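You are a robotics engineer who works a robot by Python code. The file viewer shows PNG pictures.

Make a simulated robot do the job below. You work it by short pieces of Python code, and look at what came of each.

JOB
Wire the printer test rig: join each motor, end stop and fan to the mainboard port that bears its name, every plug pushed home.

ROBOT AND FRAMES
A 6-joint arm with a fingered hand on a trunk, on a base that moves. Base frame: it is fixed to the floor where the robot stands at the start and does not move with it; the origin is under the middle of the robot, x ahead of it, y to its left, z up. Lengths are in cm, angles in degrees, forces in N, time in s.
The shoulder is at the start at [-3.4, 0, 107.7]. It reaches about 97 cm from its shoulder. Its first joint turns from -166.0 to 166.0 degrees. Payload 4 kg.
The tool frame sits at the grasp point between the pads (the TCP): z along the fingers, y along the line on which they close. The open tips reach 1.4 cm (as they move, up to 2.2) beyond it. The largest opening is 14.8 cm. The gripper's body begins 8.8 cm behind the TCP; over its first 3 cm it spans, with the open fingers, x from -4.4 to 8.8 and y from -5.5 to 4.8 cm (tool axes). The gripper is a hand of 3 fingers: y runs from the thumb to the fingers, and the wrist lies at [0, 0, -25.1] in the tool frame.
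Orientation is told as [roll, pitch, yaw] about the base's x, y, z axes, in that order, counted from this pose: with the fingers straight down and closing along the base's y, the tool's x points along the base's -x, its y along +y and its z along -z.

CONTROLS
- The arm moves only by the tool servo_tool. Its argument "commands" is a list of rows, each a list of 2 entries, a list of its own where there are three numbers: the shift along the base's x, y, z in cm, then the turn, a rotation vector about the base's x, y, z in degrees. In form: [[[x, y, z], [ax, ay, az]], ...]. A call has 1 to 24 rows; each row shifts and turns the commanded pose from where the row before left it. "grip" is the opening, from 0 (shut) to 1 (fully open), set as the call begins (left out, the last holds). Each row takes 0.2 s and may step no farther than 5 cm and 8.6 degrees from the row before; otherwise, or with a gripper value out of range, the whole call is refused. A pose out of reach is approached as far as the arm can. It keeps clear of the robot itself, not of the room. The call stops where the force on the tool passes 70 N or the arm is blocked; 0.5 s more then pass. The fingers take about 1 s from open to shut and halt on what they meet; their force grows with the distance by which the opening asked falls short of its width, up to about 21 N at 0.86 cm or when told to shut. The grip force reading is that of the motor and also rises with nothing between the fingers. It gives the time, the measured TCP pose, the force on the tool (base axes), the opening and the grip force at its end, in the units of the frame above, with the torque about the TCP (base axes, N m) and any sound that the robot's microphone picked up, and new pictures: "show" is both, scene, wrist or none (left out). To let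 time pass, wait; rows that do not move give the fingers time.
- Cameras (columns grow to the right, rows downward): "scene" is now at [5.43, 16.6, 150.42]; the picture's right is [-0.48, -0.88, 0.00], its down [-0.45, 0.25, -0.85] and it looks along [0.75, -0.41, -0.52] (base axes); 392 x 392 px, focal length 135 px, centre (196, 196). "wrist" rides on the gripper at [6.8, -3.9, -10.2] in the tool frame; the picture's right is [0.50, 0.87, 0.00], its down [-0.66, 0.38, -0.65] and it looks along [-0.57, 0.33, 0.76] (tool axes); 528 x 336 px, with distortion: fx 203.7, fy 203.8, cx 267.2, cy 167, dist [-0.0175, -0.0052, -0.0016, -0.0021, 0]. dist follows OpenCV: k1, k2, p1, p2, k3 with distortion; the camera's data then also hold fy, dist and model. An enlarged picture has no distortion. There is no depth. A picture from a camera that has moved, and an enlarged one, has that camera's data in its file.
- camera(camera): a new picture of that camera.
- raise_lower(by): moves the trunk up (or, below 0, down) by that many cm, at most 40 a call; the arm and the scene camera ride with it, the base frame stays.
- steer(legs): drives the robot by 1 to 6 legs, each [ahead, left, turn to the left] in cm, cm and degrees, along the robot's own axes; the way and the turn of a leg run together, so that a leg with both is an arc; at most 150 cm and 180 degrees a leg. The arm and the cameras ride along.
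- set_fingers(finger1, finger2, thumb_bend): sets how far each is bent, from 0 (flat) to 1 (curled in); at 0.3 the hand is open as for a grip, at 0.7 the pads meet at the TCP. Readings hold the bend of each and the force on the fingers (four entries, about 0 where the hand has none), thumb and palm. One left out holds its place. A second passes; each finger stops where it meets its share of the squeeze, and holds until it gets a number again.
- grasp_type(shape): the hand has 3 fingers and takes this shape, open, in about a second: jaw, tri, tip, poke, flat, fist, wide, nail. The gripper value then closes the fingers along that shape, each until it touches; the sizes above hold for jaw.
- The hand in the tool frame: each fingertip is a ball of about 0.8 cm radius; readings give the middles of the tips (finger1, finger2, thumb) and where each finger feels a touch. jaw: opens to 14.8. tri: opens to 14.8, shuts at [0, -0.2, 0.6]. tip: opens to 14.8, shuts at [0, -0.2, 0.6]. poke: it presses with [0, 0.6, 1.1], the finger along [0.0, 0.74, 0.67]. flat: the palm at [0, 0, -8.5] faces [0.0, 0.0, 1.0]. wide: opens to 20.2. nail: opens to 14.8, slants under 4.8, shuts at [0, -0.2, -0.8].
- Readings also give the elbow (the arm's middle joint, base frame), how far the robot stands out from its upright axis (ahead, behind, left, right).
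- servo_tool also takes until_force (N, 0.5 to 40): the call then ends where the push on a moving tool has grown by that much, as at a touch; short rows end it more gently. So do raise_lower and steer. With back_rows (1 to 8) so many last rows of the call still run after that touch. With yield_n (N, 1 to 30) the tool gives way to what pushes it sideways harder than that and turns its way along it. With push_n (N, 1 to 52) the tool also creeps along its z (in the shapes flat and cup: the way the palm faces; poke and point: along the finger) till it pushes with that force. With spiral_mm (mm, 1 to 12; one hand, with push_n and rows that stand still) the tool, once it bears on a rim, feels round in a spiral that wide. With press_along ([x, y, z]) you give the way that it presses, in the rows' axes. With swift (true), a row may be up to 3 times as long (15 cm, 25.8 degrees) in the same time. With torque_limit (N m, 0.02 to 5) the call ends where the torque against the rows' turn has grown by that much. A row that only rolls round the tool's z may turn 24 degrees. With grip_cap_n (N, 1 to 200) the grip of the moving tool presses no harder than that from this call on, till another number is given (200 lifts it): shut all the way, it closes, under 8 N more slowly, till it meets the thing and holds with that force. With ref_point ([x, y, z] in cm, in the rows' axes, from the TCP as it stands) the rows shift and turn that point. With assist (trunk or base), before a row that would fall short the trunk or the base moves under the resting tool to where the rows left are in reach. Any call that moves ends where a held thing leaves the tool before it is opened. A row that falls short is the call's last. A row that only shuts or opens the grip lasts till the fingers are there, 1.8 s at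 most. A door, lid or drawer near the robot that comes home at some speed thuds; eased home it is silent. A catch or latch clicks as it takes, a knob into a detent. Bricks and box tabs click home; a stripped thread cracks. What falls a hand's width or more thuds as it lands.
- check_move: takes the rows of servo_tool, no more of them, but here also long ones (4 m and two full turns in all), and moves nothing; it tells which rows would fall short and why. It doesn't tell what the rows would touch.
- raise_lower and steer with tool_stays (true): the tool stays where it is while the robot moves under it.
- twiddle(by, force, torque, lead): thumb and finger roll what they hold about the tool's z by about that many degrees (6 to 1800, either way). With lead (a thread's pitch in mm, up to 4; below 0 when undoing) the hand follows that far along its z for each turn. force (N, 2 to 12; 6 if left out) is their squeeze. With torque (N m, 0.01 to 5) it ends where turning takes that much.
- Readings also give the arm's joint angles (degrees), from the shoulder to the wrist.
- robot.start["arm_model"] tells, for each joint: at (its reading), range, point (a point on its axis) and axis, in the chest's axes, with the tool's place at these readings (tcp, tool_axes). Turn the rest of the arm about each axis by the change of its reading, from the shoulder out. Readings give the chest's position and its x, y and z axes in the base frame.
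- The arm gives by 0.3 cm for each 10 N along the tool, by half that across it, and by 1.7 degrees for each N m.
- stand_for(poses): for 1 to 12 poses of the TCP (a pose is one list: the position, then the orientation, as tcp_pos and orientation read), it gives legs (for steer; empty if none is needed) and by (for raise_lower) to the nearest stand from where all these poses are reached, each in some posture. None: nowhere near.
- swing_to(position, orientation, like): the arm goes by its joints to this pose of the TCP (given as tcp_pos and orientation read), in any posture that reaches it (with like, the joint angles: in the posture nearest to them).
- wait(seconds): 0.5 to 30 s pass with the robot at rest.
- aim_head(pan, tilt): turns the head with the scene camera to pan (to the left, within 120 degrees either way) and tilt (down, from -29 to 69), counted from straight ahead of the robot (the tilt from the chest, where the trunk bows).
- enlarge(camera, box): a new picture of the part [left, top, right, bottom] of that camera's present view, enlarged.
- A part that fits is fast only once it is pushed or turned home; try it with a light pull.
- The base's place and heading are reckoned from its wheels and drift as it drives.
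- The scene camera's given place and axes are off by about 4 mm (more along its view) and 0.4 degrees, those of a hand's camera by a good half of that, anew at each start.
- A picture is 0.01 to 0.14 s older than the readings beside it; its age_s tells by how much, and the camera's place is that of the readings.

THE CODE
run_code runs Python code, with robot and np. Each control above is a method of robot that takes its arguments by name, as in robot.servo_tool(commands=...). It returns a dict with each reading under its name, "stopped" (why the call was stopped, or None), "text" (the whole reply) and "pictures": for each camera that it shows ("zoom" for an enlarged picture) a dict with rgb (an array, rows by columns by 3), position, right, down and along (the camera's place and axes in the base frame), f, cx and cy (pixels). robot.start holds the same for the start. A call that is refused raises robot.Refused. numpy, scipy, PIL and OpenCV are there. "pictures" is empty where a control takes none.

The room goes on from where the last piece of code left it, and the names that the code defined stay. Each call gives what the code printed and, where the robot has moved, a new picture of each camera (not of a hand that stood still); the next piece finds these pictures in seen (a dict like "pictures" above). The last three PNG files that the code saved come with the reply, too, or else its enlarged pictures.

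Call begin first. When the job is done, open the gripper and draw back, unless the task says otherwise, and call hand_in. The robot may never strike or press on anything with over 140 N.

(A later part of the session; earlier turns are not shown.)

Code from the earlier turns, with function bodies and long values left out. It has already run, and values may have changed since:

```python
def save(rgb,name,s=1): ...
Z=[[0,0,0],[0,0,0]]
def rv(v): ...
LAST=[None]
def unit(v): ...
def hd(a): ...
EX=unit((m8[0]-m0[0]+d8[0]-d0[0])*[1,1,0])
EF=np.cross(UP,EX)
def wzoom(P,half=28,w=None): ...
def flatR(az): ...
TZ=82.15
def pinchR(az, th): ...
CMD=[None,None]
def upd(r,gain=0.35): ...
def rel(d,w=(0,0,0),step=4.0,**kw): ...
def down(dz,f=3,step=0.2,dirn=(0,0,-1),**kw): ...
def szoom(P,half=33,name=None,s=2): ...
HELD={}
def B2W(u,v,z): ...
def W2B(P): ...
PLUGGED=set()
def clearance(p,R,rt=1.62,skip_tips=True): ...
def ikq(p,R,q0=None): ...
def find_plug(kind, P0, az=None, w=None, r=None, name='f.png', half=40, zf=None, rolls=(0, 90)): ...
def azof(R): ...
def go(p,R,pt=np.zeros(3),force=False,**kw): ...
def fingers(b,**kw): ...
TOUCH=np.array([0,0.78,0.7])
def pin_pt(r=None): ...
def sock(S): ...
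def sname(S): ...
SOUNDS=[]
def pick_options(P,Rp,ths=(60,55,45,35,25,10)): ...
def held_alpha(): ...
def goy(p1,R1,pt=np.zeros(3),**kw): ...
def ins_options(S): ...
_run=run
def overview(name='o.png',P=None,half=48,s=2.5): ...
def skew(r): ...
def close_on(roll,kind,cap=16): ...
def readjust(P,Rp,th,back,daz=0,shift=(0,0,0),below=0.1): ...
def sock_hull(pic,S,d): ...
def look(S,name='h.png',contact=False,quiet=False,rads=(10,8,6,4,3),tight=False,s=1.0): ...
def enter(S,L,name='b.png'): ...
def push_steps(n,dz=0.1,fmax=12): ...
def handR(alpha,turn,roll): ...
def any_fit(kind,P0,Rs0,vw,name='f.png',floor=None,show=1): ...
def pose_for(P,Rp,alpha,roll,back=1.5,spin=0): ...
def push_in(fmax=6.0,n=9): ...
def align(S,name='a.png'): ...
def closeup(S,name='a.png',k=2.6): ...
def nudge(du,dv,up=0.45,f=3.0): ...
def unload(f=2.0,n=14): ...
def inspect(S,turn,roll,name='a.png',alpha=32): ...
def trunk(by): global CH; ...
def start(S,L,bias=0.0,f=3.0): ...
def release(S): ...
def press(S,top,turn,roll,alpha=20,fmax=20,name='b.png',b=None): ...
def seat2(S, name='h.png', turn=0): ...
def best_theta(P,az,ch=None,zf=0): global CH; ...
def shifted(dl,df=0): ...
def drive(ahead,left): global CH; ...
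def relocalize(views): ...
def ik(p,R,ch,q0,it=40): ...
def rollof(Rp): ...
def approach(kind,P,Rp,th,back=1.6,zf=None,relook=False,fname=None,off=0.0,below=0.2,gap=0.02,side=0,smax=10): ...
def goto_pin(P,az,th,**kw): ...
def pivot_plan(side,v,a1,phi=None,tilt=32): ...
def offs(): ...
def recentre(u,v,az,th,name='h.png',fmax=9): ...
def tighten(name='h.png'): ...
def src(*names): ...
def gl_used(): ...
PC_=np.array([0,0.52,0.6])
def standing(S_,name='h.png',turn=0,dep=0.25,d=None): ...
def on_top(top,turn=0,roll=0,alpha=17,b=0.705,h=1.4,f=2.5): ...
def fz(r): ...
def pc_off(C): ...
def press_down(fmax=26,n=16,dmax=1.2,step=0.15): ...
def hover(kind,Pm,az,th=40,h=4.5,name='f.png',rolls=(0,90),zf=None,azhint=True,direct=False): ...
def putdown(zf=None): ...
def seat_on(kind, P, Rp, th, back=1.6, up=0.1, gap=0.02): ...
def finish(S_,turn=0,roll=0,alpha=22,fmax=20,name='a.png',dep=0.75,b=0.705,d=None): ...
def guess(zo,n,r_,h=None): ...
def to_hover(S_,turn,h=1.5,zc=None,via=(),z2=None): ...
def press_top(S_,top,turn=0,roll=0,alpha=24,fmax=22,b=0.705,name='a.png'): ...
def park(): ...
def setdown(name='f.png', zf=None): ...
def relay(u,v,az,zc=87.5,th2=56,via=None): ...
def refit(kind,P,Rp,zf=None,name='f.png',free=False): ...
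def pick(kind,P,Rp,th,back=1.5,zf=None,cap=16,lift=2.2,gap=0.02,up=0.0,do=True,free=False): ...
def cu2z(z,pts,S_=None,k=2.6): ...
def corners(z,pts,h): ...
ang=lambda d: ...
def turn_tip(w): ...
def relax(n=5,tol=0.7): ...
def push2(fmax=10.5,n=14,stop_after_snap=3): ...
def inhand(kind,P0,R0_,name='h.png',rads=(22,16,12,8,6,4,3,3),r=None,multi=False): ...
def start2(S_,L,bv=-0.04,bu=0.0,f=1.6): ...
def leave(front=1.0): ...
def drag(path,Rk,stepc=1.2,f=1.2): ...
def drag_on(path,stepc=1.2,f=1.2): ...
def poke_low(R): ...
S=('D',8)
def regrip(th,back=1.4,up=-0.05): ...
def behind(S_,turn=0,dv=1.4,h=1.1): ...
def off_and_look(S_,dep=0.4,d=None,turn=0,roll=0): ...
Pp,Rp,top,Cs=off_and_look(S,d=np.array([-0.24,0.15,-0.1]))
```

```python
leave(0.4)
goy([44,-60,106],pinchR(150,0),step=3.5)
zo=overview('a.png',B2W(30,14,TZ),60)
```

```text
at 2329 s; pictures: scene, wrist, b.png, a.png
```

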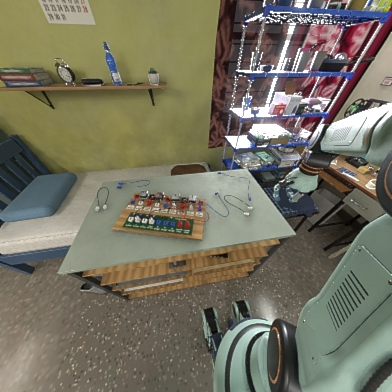

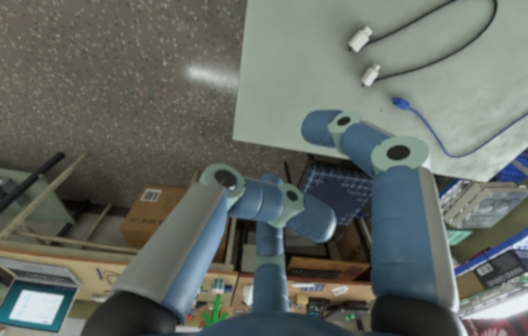

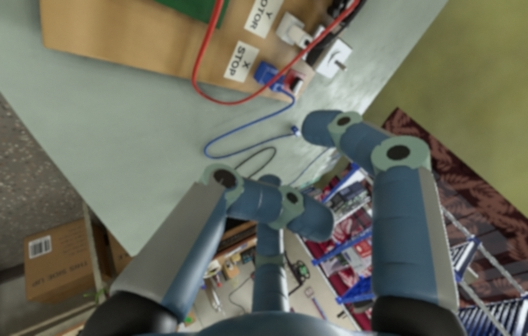

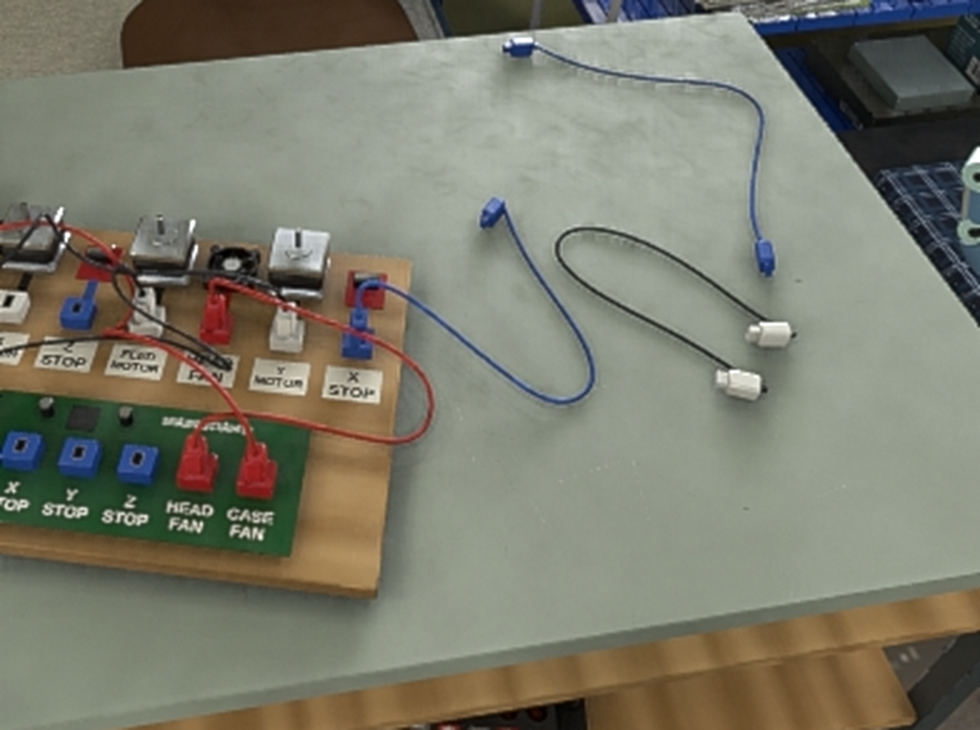

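```python
Pm,az=guess(zo,(483,225),(504,201))
for a_ in (az,az-180):
    print(a_);pick_options(Pm+1.55*hd(a_),flatR(a_),ths=(45,30,20,10,0,-15,-30))
```

```text
guess [ 79.41 -48.03  82.85] [29.65 29.38 82.85] 124
124.4397412592844
45 None (8.69, 0.71)
30 None (8.69, 1.2)
20 None (7.91, 1.48)
10 None (7.0, 1.7)
0 (array([ 4., 65., 27.,  1., 78., 41.]), 25) (6.09, 1.86)
-15 (array([  0.,  51.,  57., -13.,  52.,  53.]), 55) (4.79, 1.98)
-30 (array([ -4.,  47.,  72., -40.,  38.,  78.]), 70) (1.77, 1.94)
-55.5602587407156
45 (array([ -7.,  46.,  79., -73.,  37., -70.]), 68) (2.07, 0.71)
30 (array([  -3.,   47.,   69.,  -37.,   39., -105.]), 67) (4.59, 1.2)
20 (array([  -0.,   50.,   59.,  -19.,   48., -123.]), 49) (5.33, 1.48)
10 (array([   3.,   57.,   44.,   -7.,   62., -134.]), 38) (6.15, 1.7)
0 None (7.01, 1.86)
-15 None (8.15, 1.98)
-30 None (8.23, 1.94)
at 2329 s; pictures: none, as the robot has not moved
```

```python
Pp,Rp=hover('b',Pm,124,th=-15,h=4.0,azhint=False)
```

```text
plug mid [ 78.8  -48.43  83.15] az 125.5 pitch -0.8 roll -1.1 [(58.0, 65, 66)]
at 2334 s; pictures: scene, wrist, f.png
```

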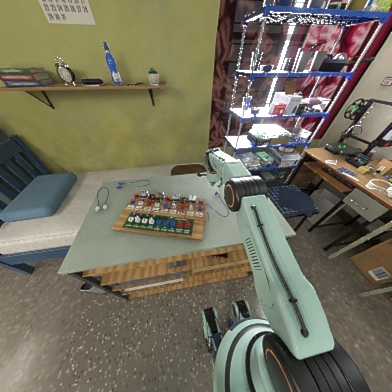

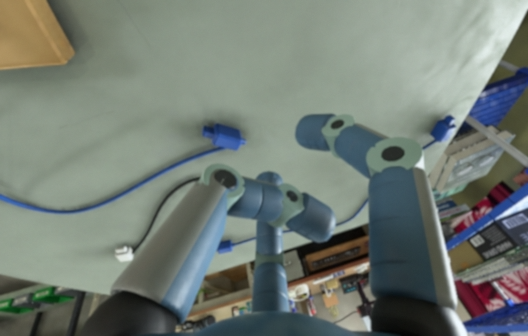

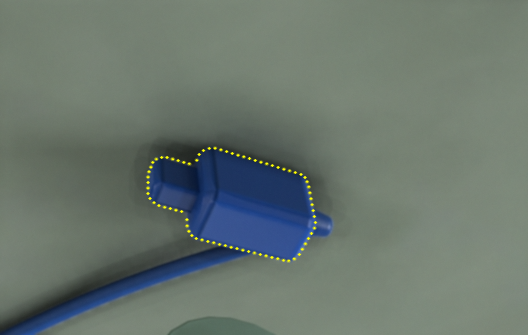

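```python
Pp,Rp=pick('b',Pp,Rp,-12,back=1.6,up=0.15,lift=1.8)
```

```text
touch in plug [-1.63 -0.01  0.09] z 83.25 [[1.79, 1.0, 0.43], [-1.78, 1.08, 0.65]]
refit [30.25 29.03 83.09] az 125.2 (56.0, 64, 77)
touch in plug [-1.63 -0.01  0.19]
b 0.671 [[1.32, 0.27, 0.43], [-1.11, 0.28, 0.46]] [5.9, 5.8]
in hand alpha 106.5 off [ 0.  -1.8  0.5] pinch in plug [-1.67  0.06  0.28] [(50.0, 74, 105)] N [6.0, 5.9] 
skew (-0.01, -0.03)
at 2348 s; pictures: scene, wrist, f.png, h.png
```

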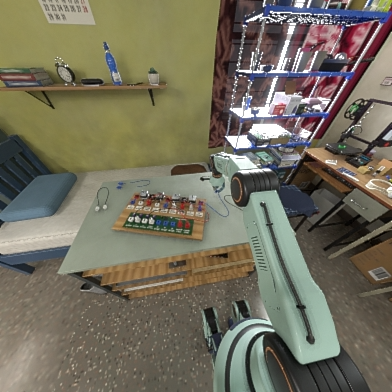

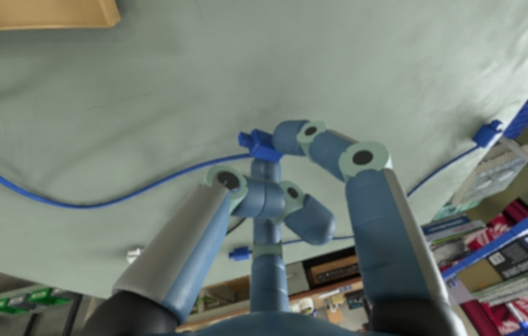

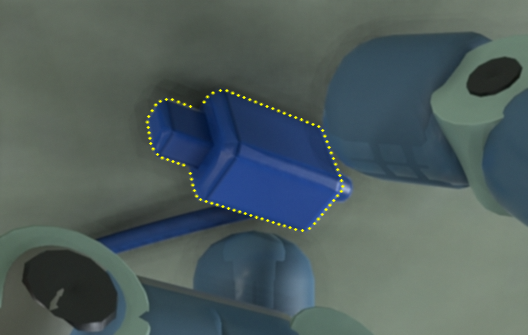

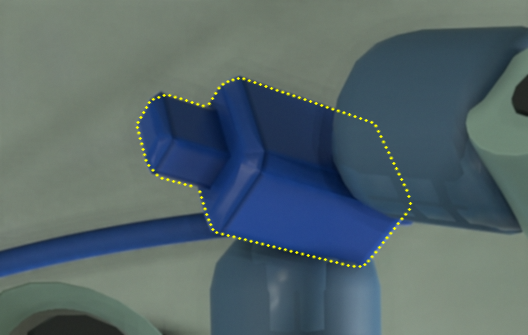

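```python
print(W2B(np.array([68,-45.5,83.])))
Pp,Rp=relay(32.8,18,35,zc=86)
pick_options(Pp,Rp,ths=(56,52))
```

```text
[32.73 18.11 83.  ]
plug mid [ 68.57 -46.2   83.09] az 63.4 pitch -0.8 roll -1.6 [(43.0, 43, 54)]
56 (array([25., 52., 76., 64., 74., 44.]), 41) (9.07, 0.55)
52 (array([24., 50., 77., 61., 71., 46.]), 44) (9.07, 0.7)
at 2366 s; pictures: scene, wrist, f.png
```

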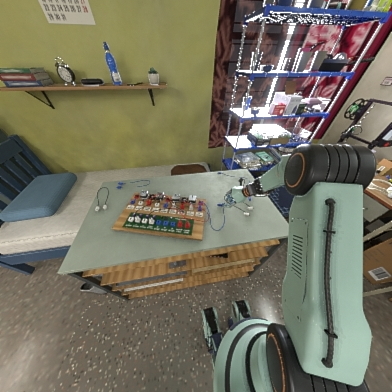

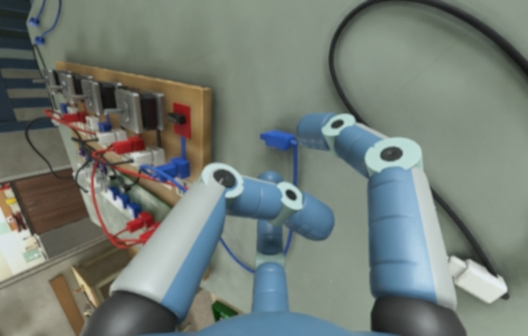

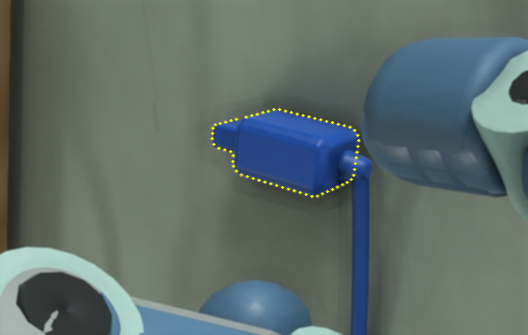

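```python
Pp,Rp=pick('b',Pp,Rp,54,back=1.35,up=0.08,lift=2)
tighten()
S=('M',4);print(sname(S));ins_options(S)
```

```text
touch in plug [-1.29 -0.03  0.03] z 83.12 [[1.82, 1.08, 0.62], [-1.85, 0.96, 0.57]]
refit [33.14 19.05 83.07] az 63.9 (48.0, 54, 72)
touch in plug [-1.27  0.1   0.09]
b 0.670 [[1.05, 0.35, 0.47], [-1.2, 0.3, 0.53]] [6.0, 5.9]
in hand alpha 39.2 off [ 0.   0.3 -3.3] pinch in plug [-1.49  0.02  0.31] [(52.0, 54, 95)] N [6.0, 5.9] 
skew (0.05, -0.06)
2381.7 skew (0.12, -0.09) [[1.07, 0.23, 0.44], [-1.21, 0.11, 0.53]] [8.5, 8.4] [0.7, 0.69]
in hand alpha 40.9 off [ 0.   0.7 -3. ] pinch in plug [-1.45  0.02  0.21] [(54.0, 57, 97)] N [8.4, 8.4] 
X STOP
0 (array([-46.,  35.,  99., -73.,  45., 123.]), 48) (0.92, 6.16) thumb side [-0.1 -0.8]
180 None (0.93, 6.16) thumb side [0.1 0.8]
at 2382 s; pictures: scene, wrist, f.png, h.png
```

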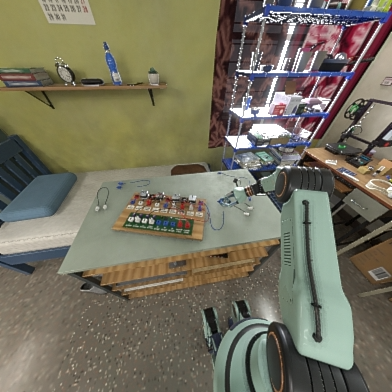

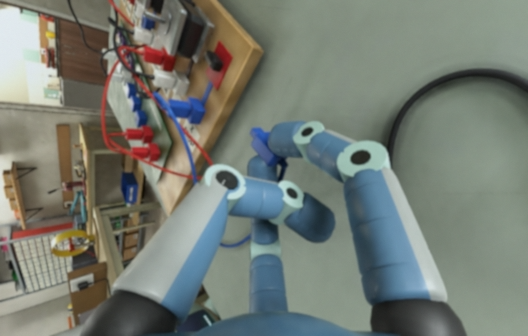

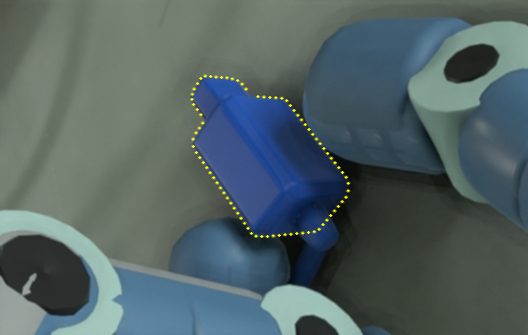

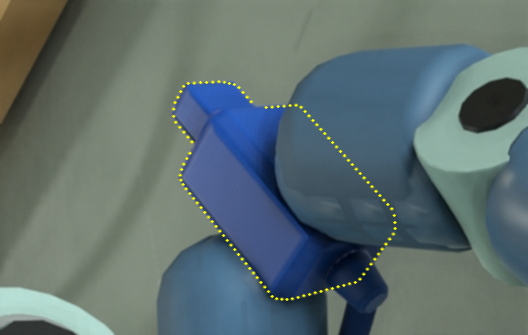

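```python
r=to_hover(S,0,zc=103,via=[B2W(16,6,111)],z2=99)
L=align(S,'a.png');print(skew(LAST[0]),fz(LAST[0]))
```

```text
in hand alpha 41.6 off [ 0.  -0.7  1.2] pinch in plug [-1.43  0.04  0.19] [(52.0, 57, 98)] N [8.1, 8.2] 
tip-slot [0.14 0.3  1.56] rot [-0.3  0.2  0.2] alpha 41.8 plug (39.0, 45, 77) slots [(36, 36), (36, 36)] init 0.96 shift [-0.23  0.3   0.  ]
tip-slot [0.05 0.07 0.65] rot [-0.4  0.4  0.4] alpha 42.1 plug (30.0, 34, 77) slots [(36, 36), (36, 36)] init 0.96 shift [-0.3   0.17 -0.09]
(0.12, -0.09) [-0.11 -0.03  0.1 ]
at 2401 s; pictures: scene, wrist, a.png
```

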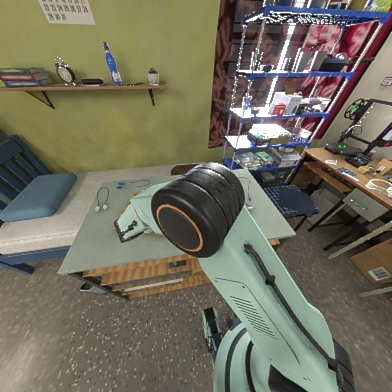

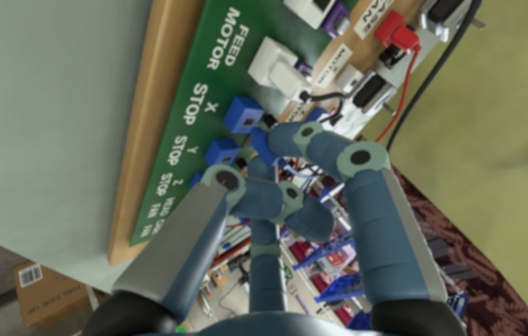

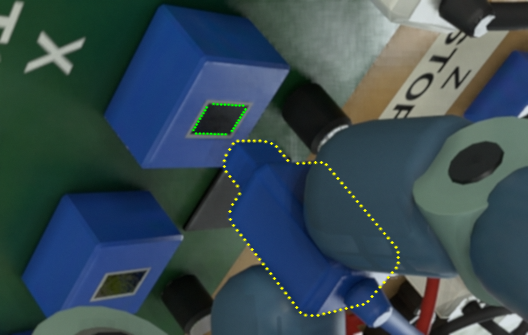

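```python
z=start2(S,L,bv=0.0)
```

```text
push [(88.32, 1.2), (88.31, 1.4), (88.19, 2.0)] F uv [ 0.2 -0.2] skew (0.12, -0.09) [8.9, 8.8]
beyond rim by 0.30
at 2407 s; pictures: scene, wrist, a.png
```

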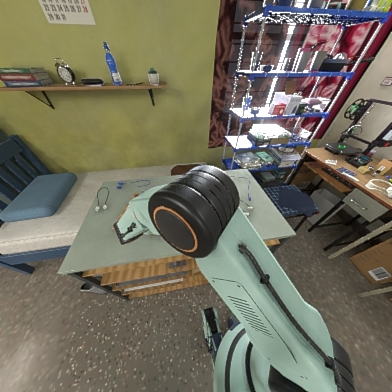

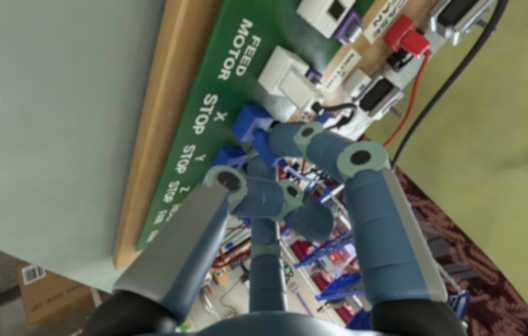

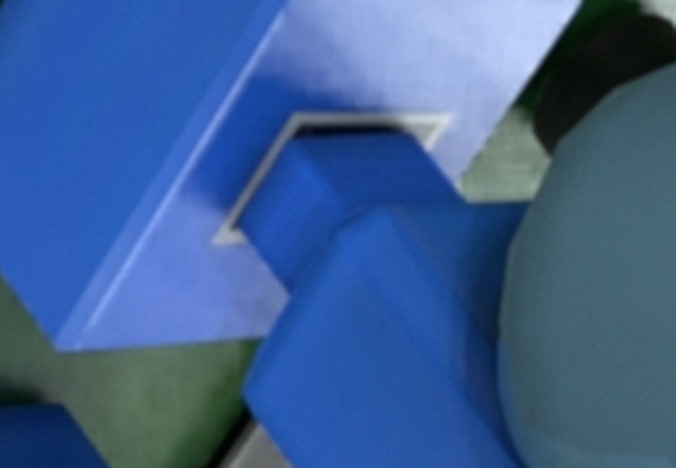

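```python
ok=push2(6.5,6,2);z=closeup(S,'b.png')
ok=push2(9.5,7,2);z=closeup(S)
```

```text
push [(88.09, 3.7, -0.2), (88.05, 4.5, -0.3), (88.09, 5.7, -1.1), (87.89, 5.4, -0.4), (87.92, 6.2, -1.1), (87.9, 6.7, -0.9)] F uv [ 0.4 -0.9] skew (0.13, -0.07) [10.0, 10.2] no snap
push [(87.85, 8.0, -1.1), (87.82, 7.9, -1.2), (87.79, 8.6, -1.5), (87.83, 8.1, -1.2), (87.3, 3.1, -0.7), (87.28, 4.7, -0.2), (87.29, 6.3, -0.3)] F uv [-0.6 -0.3] skew (-0.01, -0.05) [9.2, 8.2] no snap
at 2420 s; pictures: scene, wrist, b.png, a.png
```

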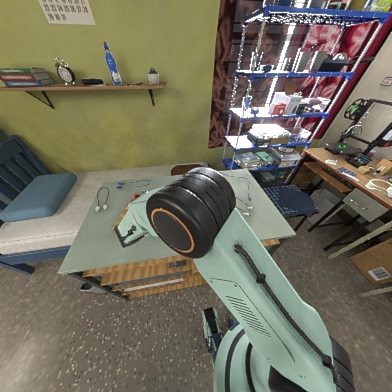

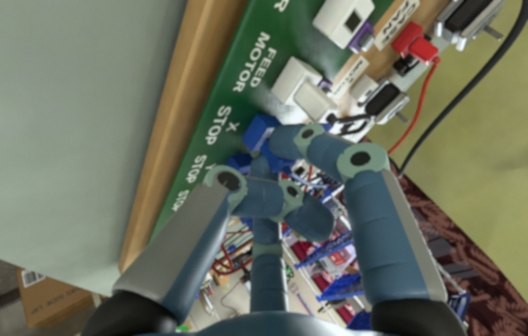

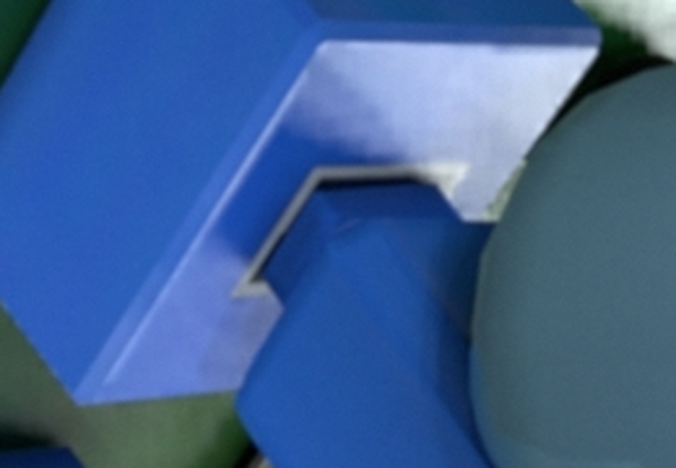

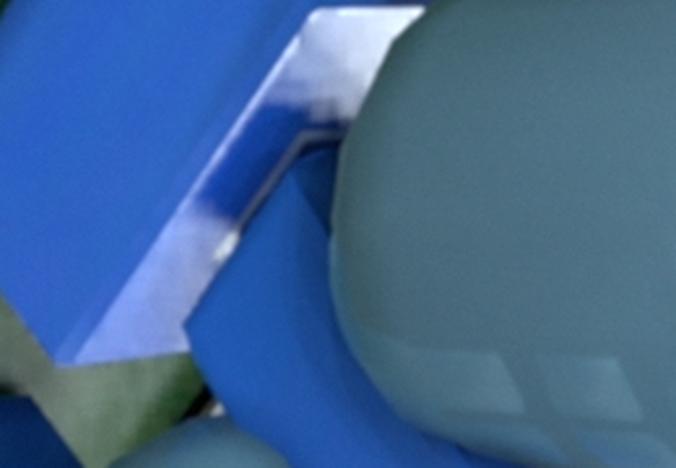

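```python
Pp,Rp,top,Cs=off_and_look(S,d=np.array([-0.26,0.24,-0.05]))
e=top-Cs
assert np.linalg.norm(e[:2])<0.6
press_top(S,Cs+[0,0,2.6]+0.4*e*[1,1,0]-0.1*EF,alpha=22,fmax=22)
```

```text
depth 0.24 rot [14.8 -3.4 -0. ] top uvz [-0.19 -0.72  2.67] [(33.0, 35, 62)]
Traceback (most recent call last):
  File "code274", line 3, in <module>
    assert np.linalg.norm(e[:2])<0.6
           ^^^^^^^^^^^^^^^^^^^^^^^^^
AssertionError
at 2427 s; pictures: scene, wrist, h.png
```

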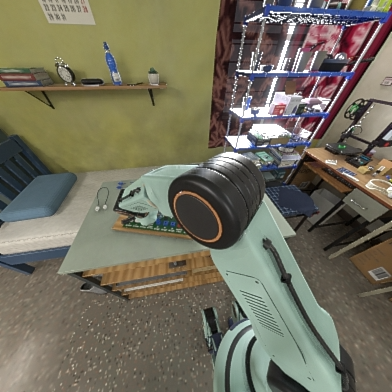

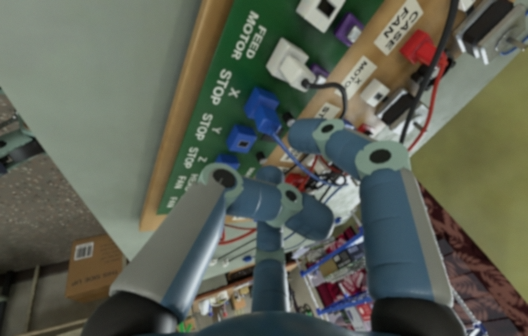

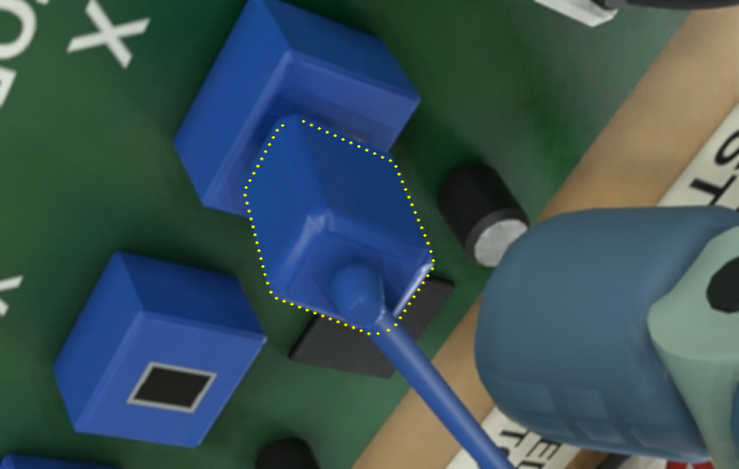

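```python
def push2(fmax=10.5,n=14,stop_after_snap=3):
    log=[];ns=len(SOUNDS);k=0;lat=np.zeros(3);fb=0
    for i in range(n):
        r=_run([[list(lat+[0,0,-0.09]),[0,0,0]],Z,Z,Z],gain=0);F=fz(r);log.append((r['tcp_pos'][2],round(float(F[2]),1),round(float(F@EF),1)))
        d=F*[1,1,0];m=np.linalg.norm(d);lat=d/m*0.03 if m>max(1.3,0.24*F[2]) else np.zeros(3)
        if len(SOUNDS)>ns:k+=1
        if F[2]>fmax or r['stopped'] or abs(skew(r)[0])>0.45 or k>stop_after_snap or min(r['finger forces'][:2])<4 or F[2]<fb-3:break
        fb=max(fb,F[2])
    print('push',log,'F uv',np.round([F@EX,F@EF],1),'skew',skew(r),r['finger forces'][:2],'snap' if k else 'no snap');return k>0
def straighten(C,goal=(0,-0.05),n=4):
    for i in range(n):
        e=pc_off(C);d=-((e[0]-goal[0])*EX+(e[1]-goal[1])*EF)/(n-i);F=fz(LAST[0]);d[2]=-0.08 if F[2]<3 else 0
        r=_run([[list(d/2),[0,0,0]]]*2+[Z,Z,Z],gain=0);F=fz(r);print(np.round([F@EX,F@EF,F[2]],1),r['finger forces'][:2],pc_off(C))
r=on_top(top)
r=press_down(3.5,n=5,step=0.1)
straighten(Cs)
zz=wzoom(sock(S)+[0,0,1.6],36);save(zz['rgb'],'a.png',1.4)
```

```text
[[0.87, 0.34, 0.6], [-0.76, 0.33, 0.59]] [0.1, 0.0]
touch False PC-top [ 0.04 -0.02  0.39] [0.0, 0.6, 0.9] [[0.87, 0.34, 0.6], [-0.71, 0.37, 0.65]] [0.0, 0.1]
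[(-0.05, 3.2), (-0.17, 4.6)] Fuv [0.9 0.3] [[0.76, 0.34, 0.51], [-0.45, 0.34, 0.65]] [0.0, 5.0]
[ 2.5 -1.1  6.8] [2.7, 1.0] [-0.23 -0.47  3.  ]
[ 1.2 -1.   6. ] [0.1, 5.6] [-0.11 -0.38  3.09]
[ 0.3 -2.2  6.1] [5.5, 0.0] [-0.17 -0.38  3.01]
[-0.9 -0.3  3.9] [2.7, 4.3] [0.14 0.14 3.13]
at 2443 s; pictures: scene, wrist, a.png
```

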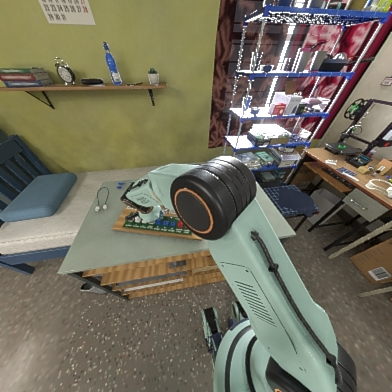

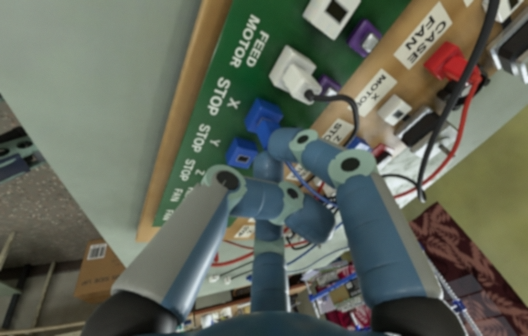

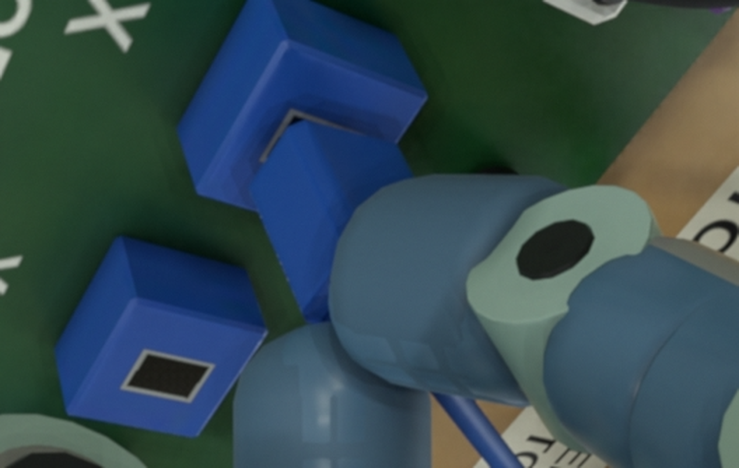

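```python
def press_end(S_,turn=0,roll=0,fmax=22,name='a.png',alpha=36):
    PLUGGED.add(S_);r=press_down(fmax,dmax=1.0)
    unload(3.0);r=fingers(0.61);CMD[0]=None;upd(r);rel([0,0,0.8],step=0.3)
    inspect(S_,turn,roll,name,alpha=alpha)
_run([[list(-0.1*EX-0.12*EF),[0,0,0]],Z,Z],gain=0);print(pc_off(Cs))
press_end(S)
```

```text
[0.01 0.15 3.07]
  [ heard: snap ]
[(0.01, 6.5), (0.2, 7.3), (0.21, 9.2), (0.47, 8.8), (0.37, 12.9), (0.25, 18.6), (0.26, 20.5), (0.26, 23.2)] Fuv [ 5.6 -1.5] [[0.97, 0.43, 0.93], [-0.62, 0.4, 0.61]] [5.7, 22.4]
at 2463 s; pictures: scene, wrist, a.png
```

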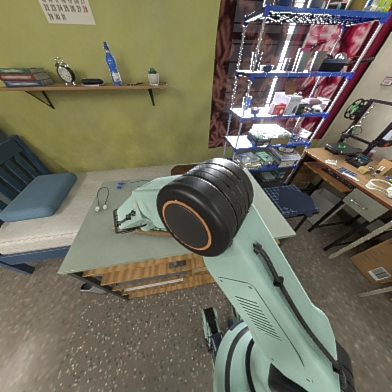

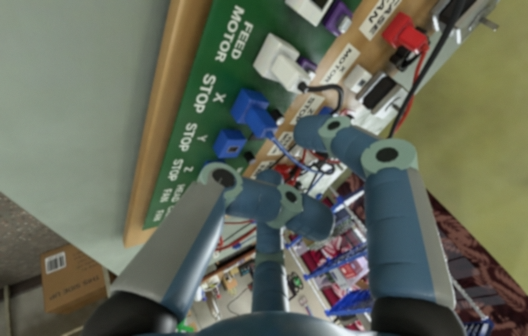

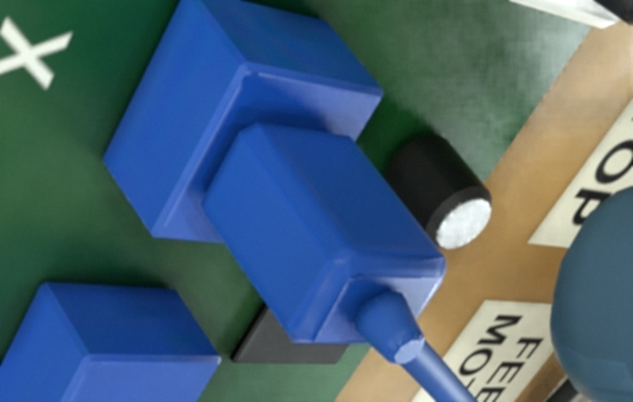

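```python
leave()
goy([44,-60,106],pinchR(150,0),step=3.5)
zo=overview('a.png',B2W(26,14,TZ),64)
z2=szoom(B2W(0,9,86),26,'b.png',s=2.4)
```

```text
at 2475 s; pictures: scene, wrist, a.png, b.png
```

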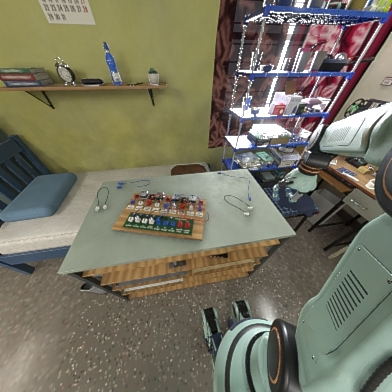

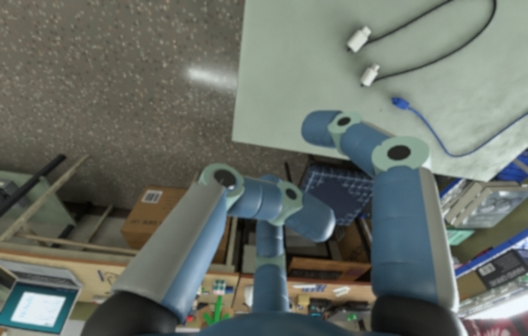

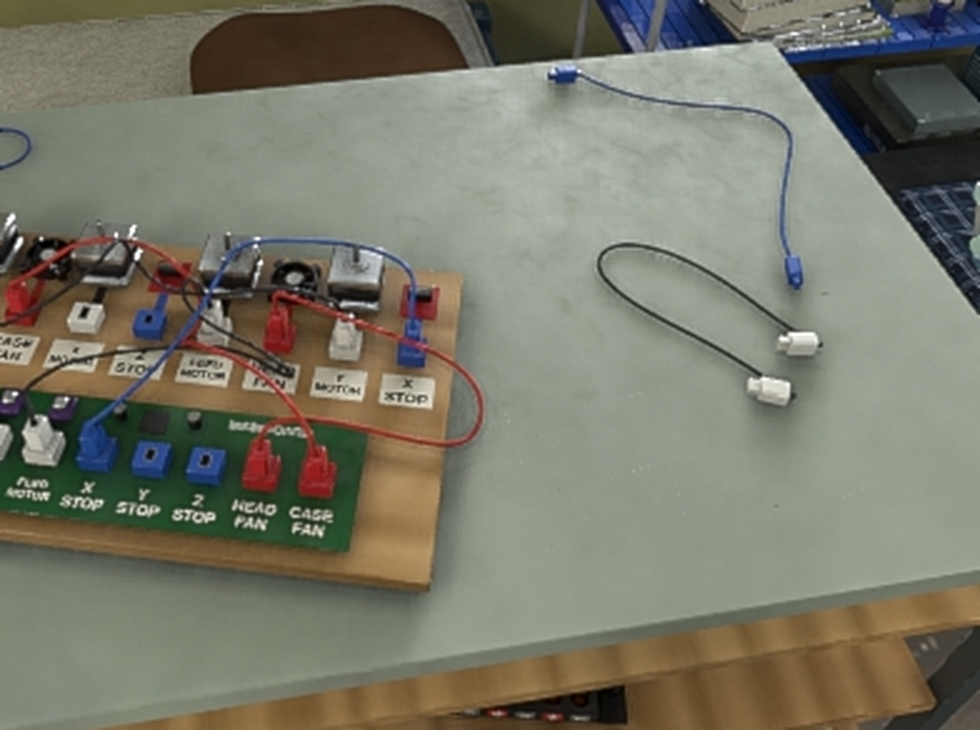

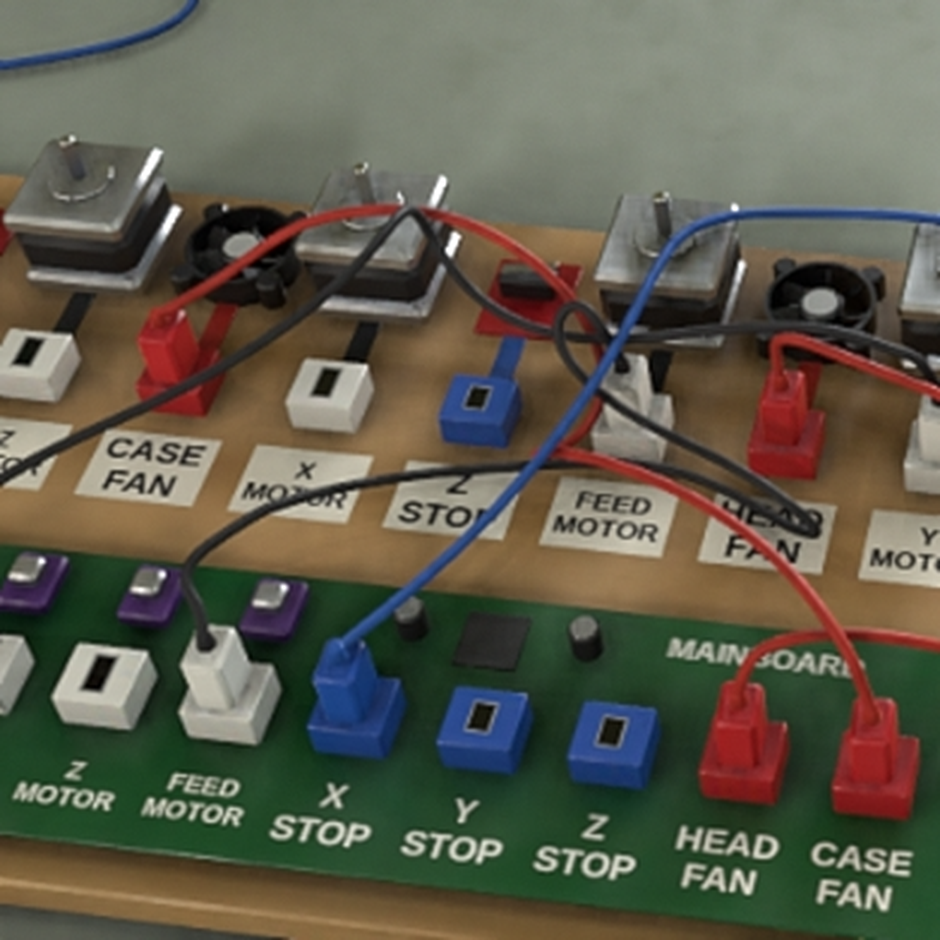

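```python
Pm,az=guess(zo,(797,290),(791,257))
pick_options(Pm+1.1*hd(az),flatR(az),ths=(20,10,0,-10))
Pp,Rp=hover('b',Pm,az,th=0,h=4.0)
```

```text
guess [ 67.24 -66.    82.85] [51.23 27.   82.85] 151
20 None (21.67, 1.48)
10 (array([22., 71., 17.,  3., 93., -4.]), 15) (21.14, 1.7)
0 (array([22., 53., 53.,  4., 65., -5.]), 50) (20.64, 1.86)
-10 (array([23., 45., 70.,  6., 46., -7.]), 68) (20.15, 1.96)
plug mid [ 66.65 -66.48  83.26] az 152.8 pitch 0.5 roll 17.6 [(58.0, 61, 61)]
at 2479 s; pictures: scene, wrist, f.png
```

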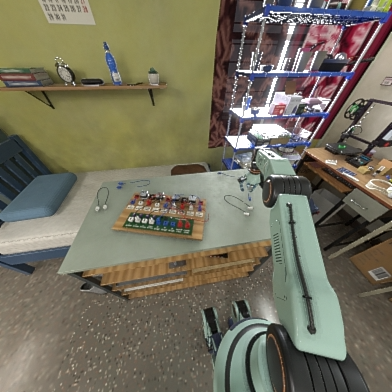

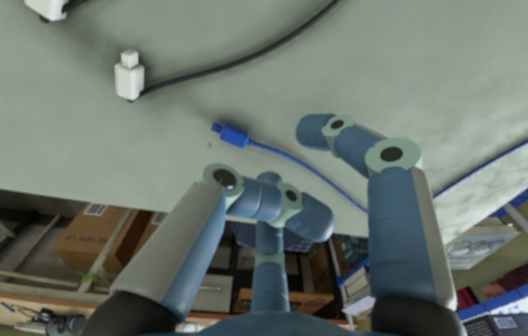

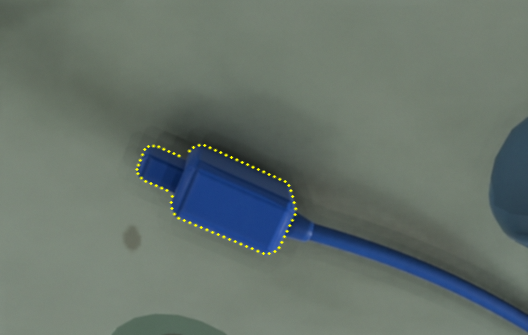

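```python
Pp,Rp=pick('b',Pp,Rp,2,back=1.3,up=0.1,lift=2)
pin=pin_pt();Rn=pinchR(160,90-held_alpha())
goy(np.array([62,-62,93])-Rn@pin,Rn,pin,step=1.5)
goy(np.array([51,-41,92])-Rn@pin,Rn,pin,step=1.5);print(fz(LAST[0]))
goy(np.array([49.5,-40,86])-Rn@pin,Rn,pin,step=1.5)
c,a2=setdown();rel([0,0,6],step=2);goy([44,-62,106],pinchR(150,0),step=3.5)
zo=overview('a.png',B2W(34,16,TZ),58)
```

```text
touch in plug [-1.18 -0.05  0.1 ] z 83.33 [[1.89, 1.11, 0.61], [-1.91, 0.98, 0.65]]
refit [51.79 26.79 83.25] az 152.9 (57.0, 61, 76)
touch in plug [-1.12  0.12  0.04]
b 0.670 [[1.24, 0.38, 0.51], [-1.2, 0.42, 0.5]] [5.6, 5.7]
in hand alpha 90.0 off [-0.1 -3.2 -2.3] pinch in plug [-1.33  0.01  0.22] [(70.0, 72, 106)] N [5.7, 5.7] 
skew (-0.04, 0.01)
[0.4 0.6 0.1]
at 2517 s; pictures: scene, wrist, f.png, h.png, a.png
```

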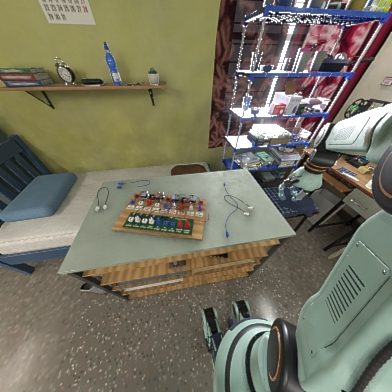

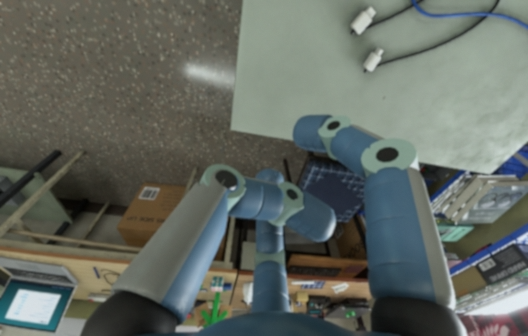

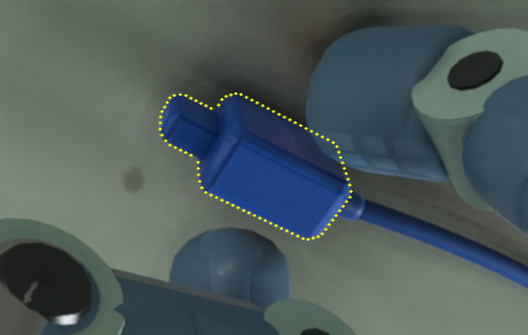

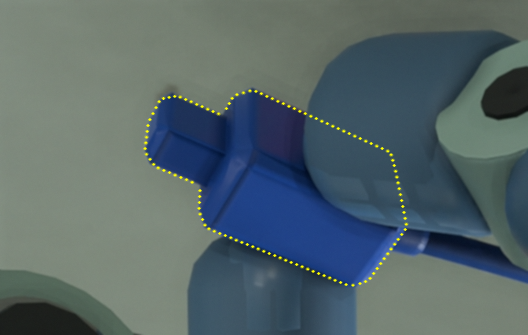

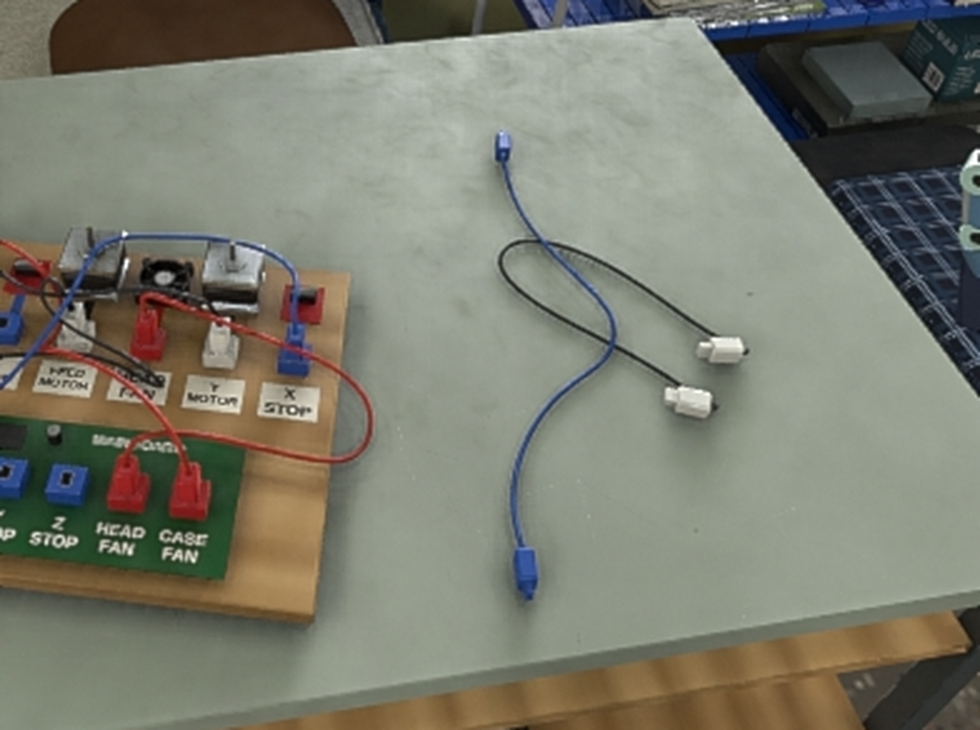

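```python
Pm,az=guess(zo,(502,131),(504,163))
for da in (-12,0,12):
    print(da);pick_options(Pm+1.1*hd(az+da),flatR(az+da),ths=(56,50,42))
```

```text
guess [ 86.   -57.74  82.85] [35.17 39.74 82.85] -26
-12
56 (array([   4.,   52.,   74., -114.,   22.,  -49.]), 50) (8.72, 0.3)
50 (array([  4.,  52.,  70., -87.,  18., -76.]), 66) (10.35, 0.53)
42 (array([   5.,   53.,   62.,  -45.,   21., -119.]), 53) (11.52, 0.81)
0
56 (array([   8.,   50.,   78., -155.,   15.,  -19.]), 9) (10.69, 0.3)
50 (array([   8.,   50.,   74., -121.,    6.,  -52.]), 43) (11.42, 0.53)
42 (array([   8.,   52.,   66.,  -21.,   12., -152.]), 20) (12.47, 0.81)
12
56 (array([ 12.,  50.,  78., 152.,  16.,  24.]), 12) (12.12, 0.3)
50 (array([ 12.,  50.,  74., 119.,   8.,  58.]), 45) (12.66, 0.53)
42 (array([ 12.,  52.,  66.,  30.,  12., 146.]), 26) (13.51, 0.81)
at 2517 s; pictures: none, as the robot has not moved
```

```python
Rn=pinchR(az+180,-32);fingers(0.605)
q=ikq(Pm-Rn@TOUCH,Rn);print(q,clearance(Pm-Rn@TOUCH,Rn,2.1))
p_=Pm+[0,0,4.5]+1.5*Rn[:,0]+1.0*hd(az)-Rn@TOUCH
goy(p_+[-4,0,6],Rn,TOUCH,step=3);goy(p_,Rn,TOUCH)
Pp,Rp=find_plug('b',Pm,az)
```

```text
[ 8.71 54.89 55.41 -5.89 28.15 12.52] (8.36, 1.8)
plug mid [ 85.21 -57.98  83.03] az -29.2 pitch -1.3 roll -0.8 [(58.0, 61, 63)]
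at 2523 s; pictures: scene, wrist, f.png
```

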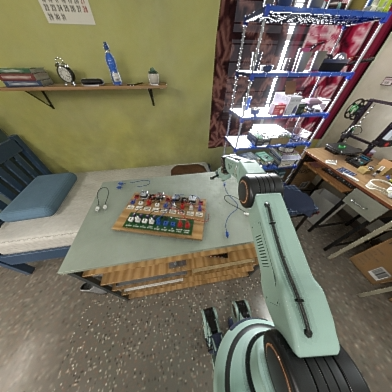

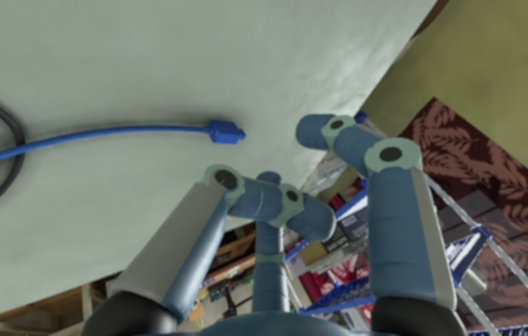

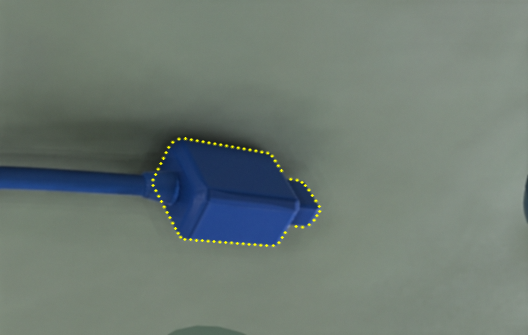

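```python
def pick_rev(kind,P,Rp,th,back=1.1,up=0.15,lift=2):
    roll,dr=rollof(Rp);az=azof(Rp)+180;R=pinchR(az,th);G=P-back*Rp[:,0]+[0,0,up+(0.15 if roll else 0)]
    fingers(0.615);goy(G+[0,0,2.6]-R@TOUCH,R,TOUCH);go(G+[0,0,0.9]-R@TOUCH,R,TOUCH,step=1,force=True)
    fingers((0.651 if roll==0 else 0.64)-0.02);r=down(0.9,2.4,0.1)
    if r['stopped']:rel([0,0,0.15],gain=0)
    P2,R2,good=refit(kind,P,Rp)
    if good:
        e=(P2-back*R2[:,0]-CMD[0]-CMD[1]@TOUCH)*[1,1,0];print('off',e)
        if 0.25<np.linalg.norm(e)<0.8:rel(e,gain=0)
        P,Rp=P2,R2
    close_on(roll,kind,16);HELD['R']=CMD[1].T@Rp;HELD['P']=pin_pt()+back*HELD['R'][:,0]
    rel([0,0,lift],step=0.6);return R
Rn=pick_rev('b',Pp,Rp,-30)
pin=pin_pt();Rn2=rv([0,0,65])@Rn
goy(np.array([71,-46,86.5])-Rn2@pin,Rn2,pin,step=1.5,astep=4)
c,a2=setdown();rel([0,0,2],step=1);print(c,a2)
Pp,Rp=hover('b',np.r_[c[:2],TZ+0.8],a2,th=40,h=4.5)
```

```text
refit [35.78 39.13 83.16] az -28.2 (41.0, 43, 64)
off [ 0.04 -0.07 -0.  ]
b 0.670 [[1.19, 0.31, 0.57], [-1.07, 0.34, 0.47]] [6.3, 6.3]
[ 70.93 -45.86  83.2 ] 36.53172991752543
plug mid [ 71.91 -45.32  83.11] az 43.4 pitch -0.9 roll -2.5 [(50.0, 51, 53)]
at 2561 s; pictures: scene, wrist, f.png
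```

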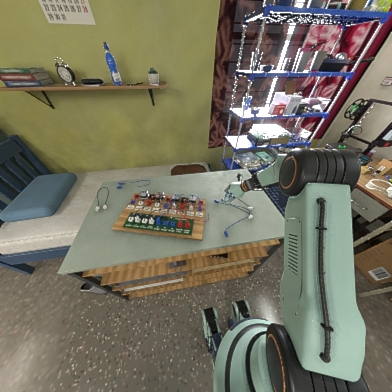

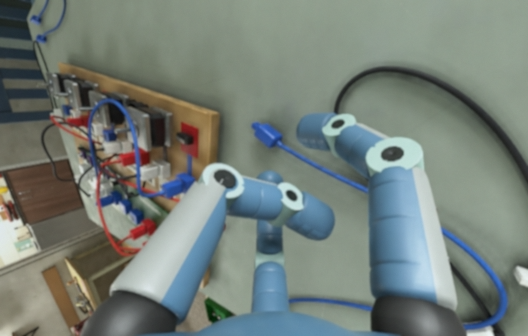

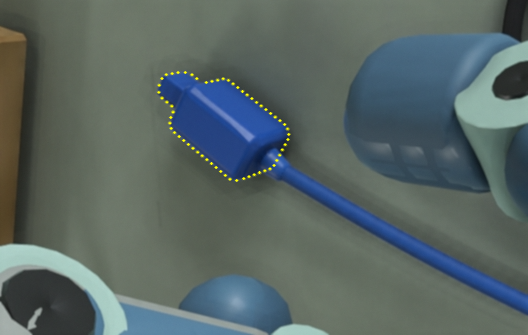

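```python
Pp,Rp=pick('b',Pp,Rp,55,back=1.45,up=0.06,lift=2)
tighten()
S=('M',6);print(sname(S));ins_options(S)
q=offs();assert -1.8<q[0]<-1.3 and q[2]<0.36 and abs(skew(LAST[0])[0])<0.25
r=to_hover(S,0,zc=99,via=[B2W(26,3,100)],z2=97)
L=align(S,'a.png');print(skew(LAST[0]),fz(LAST[0]))
```

```text
touch in plug [-1.59 -0.14  0.05] z 83.18 [[1.76, 1.1, 0.57], [-1.81, 1.13, 0.57]]
refit [30.85 21.46 83.14] az 43.3 (50.0, 55, 71)
touch in plug [-1.38 -0.04  0.02]
b 0.671 [[1.2, 0.43, 0.49], [-1.1, 0.44, 0.39]] [5.5, 5.5]
in hand alpha 42.3 off [-0.  -3.8  2.4] pinch in plug [-1.63  0.05  0.08] [(58.0, 60, 97)] N [5.8, 5.7] 
skew (-0.01, 0.1)
2576.8 skew (0.22, 0.0) [[1.23, 0.26, 0.31], [-1.15, 0.04, 0.31]] [8.7, 8.7] [0.7, 0.7]
in hand alpha 44.2 off [-0.  -3.6  2.6] pinch in plug [-1.61  0.03  0.11] [(59.0, 63, 100)] N [8.7, 8.6] 
Z STOP
0 (array([-40.,  26., 118., -97.,  40., 139.]), 29) (0.86, 5.94) thumb side [ 0.  -0.7]
180 (array([ -17.,   65.,   33.,   19.,  112., -148.]), 3) (1.04, 5.94) thumb side [-0.   0.7]
in hand alpha 47.2 off [-0.1 -5.4  3.5] pinch in plug [-1.53  0.04  0.09] [(52.0, 60, 101)] N [8.6, 8.7] 
tip-slot [0.1  0.36 1.57] rot [ 0.1 -0.2 -0. ] alpha 47.2 plug (41.0, 47, 78) slots [(36, 36), (19, 25)] init 0.97 shift [-0.24  0.23 -0.06]
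tip-slot [-0.01 -0.06  0.73] rot [-0.  -0.3  0. ] alpha 47.3 plug (34.0, 39, 79) slots [(29, 36), (0, 0)] init 0.89 shift [-0.18  0.08 -0.15]
(0.11, 0.09) [ 0.5   0.31 -0.15]
at 2597 s; pictures: scene, wrist, f.png, h.png, a.png
```

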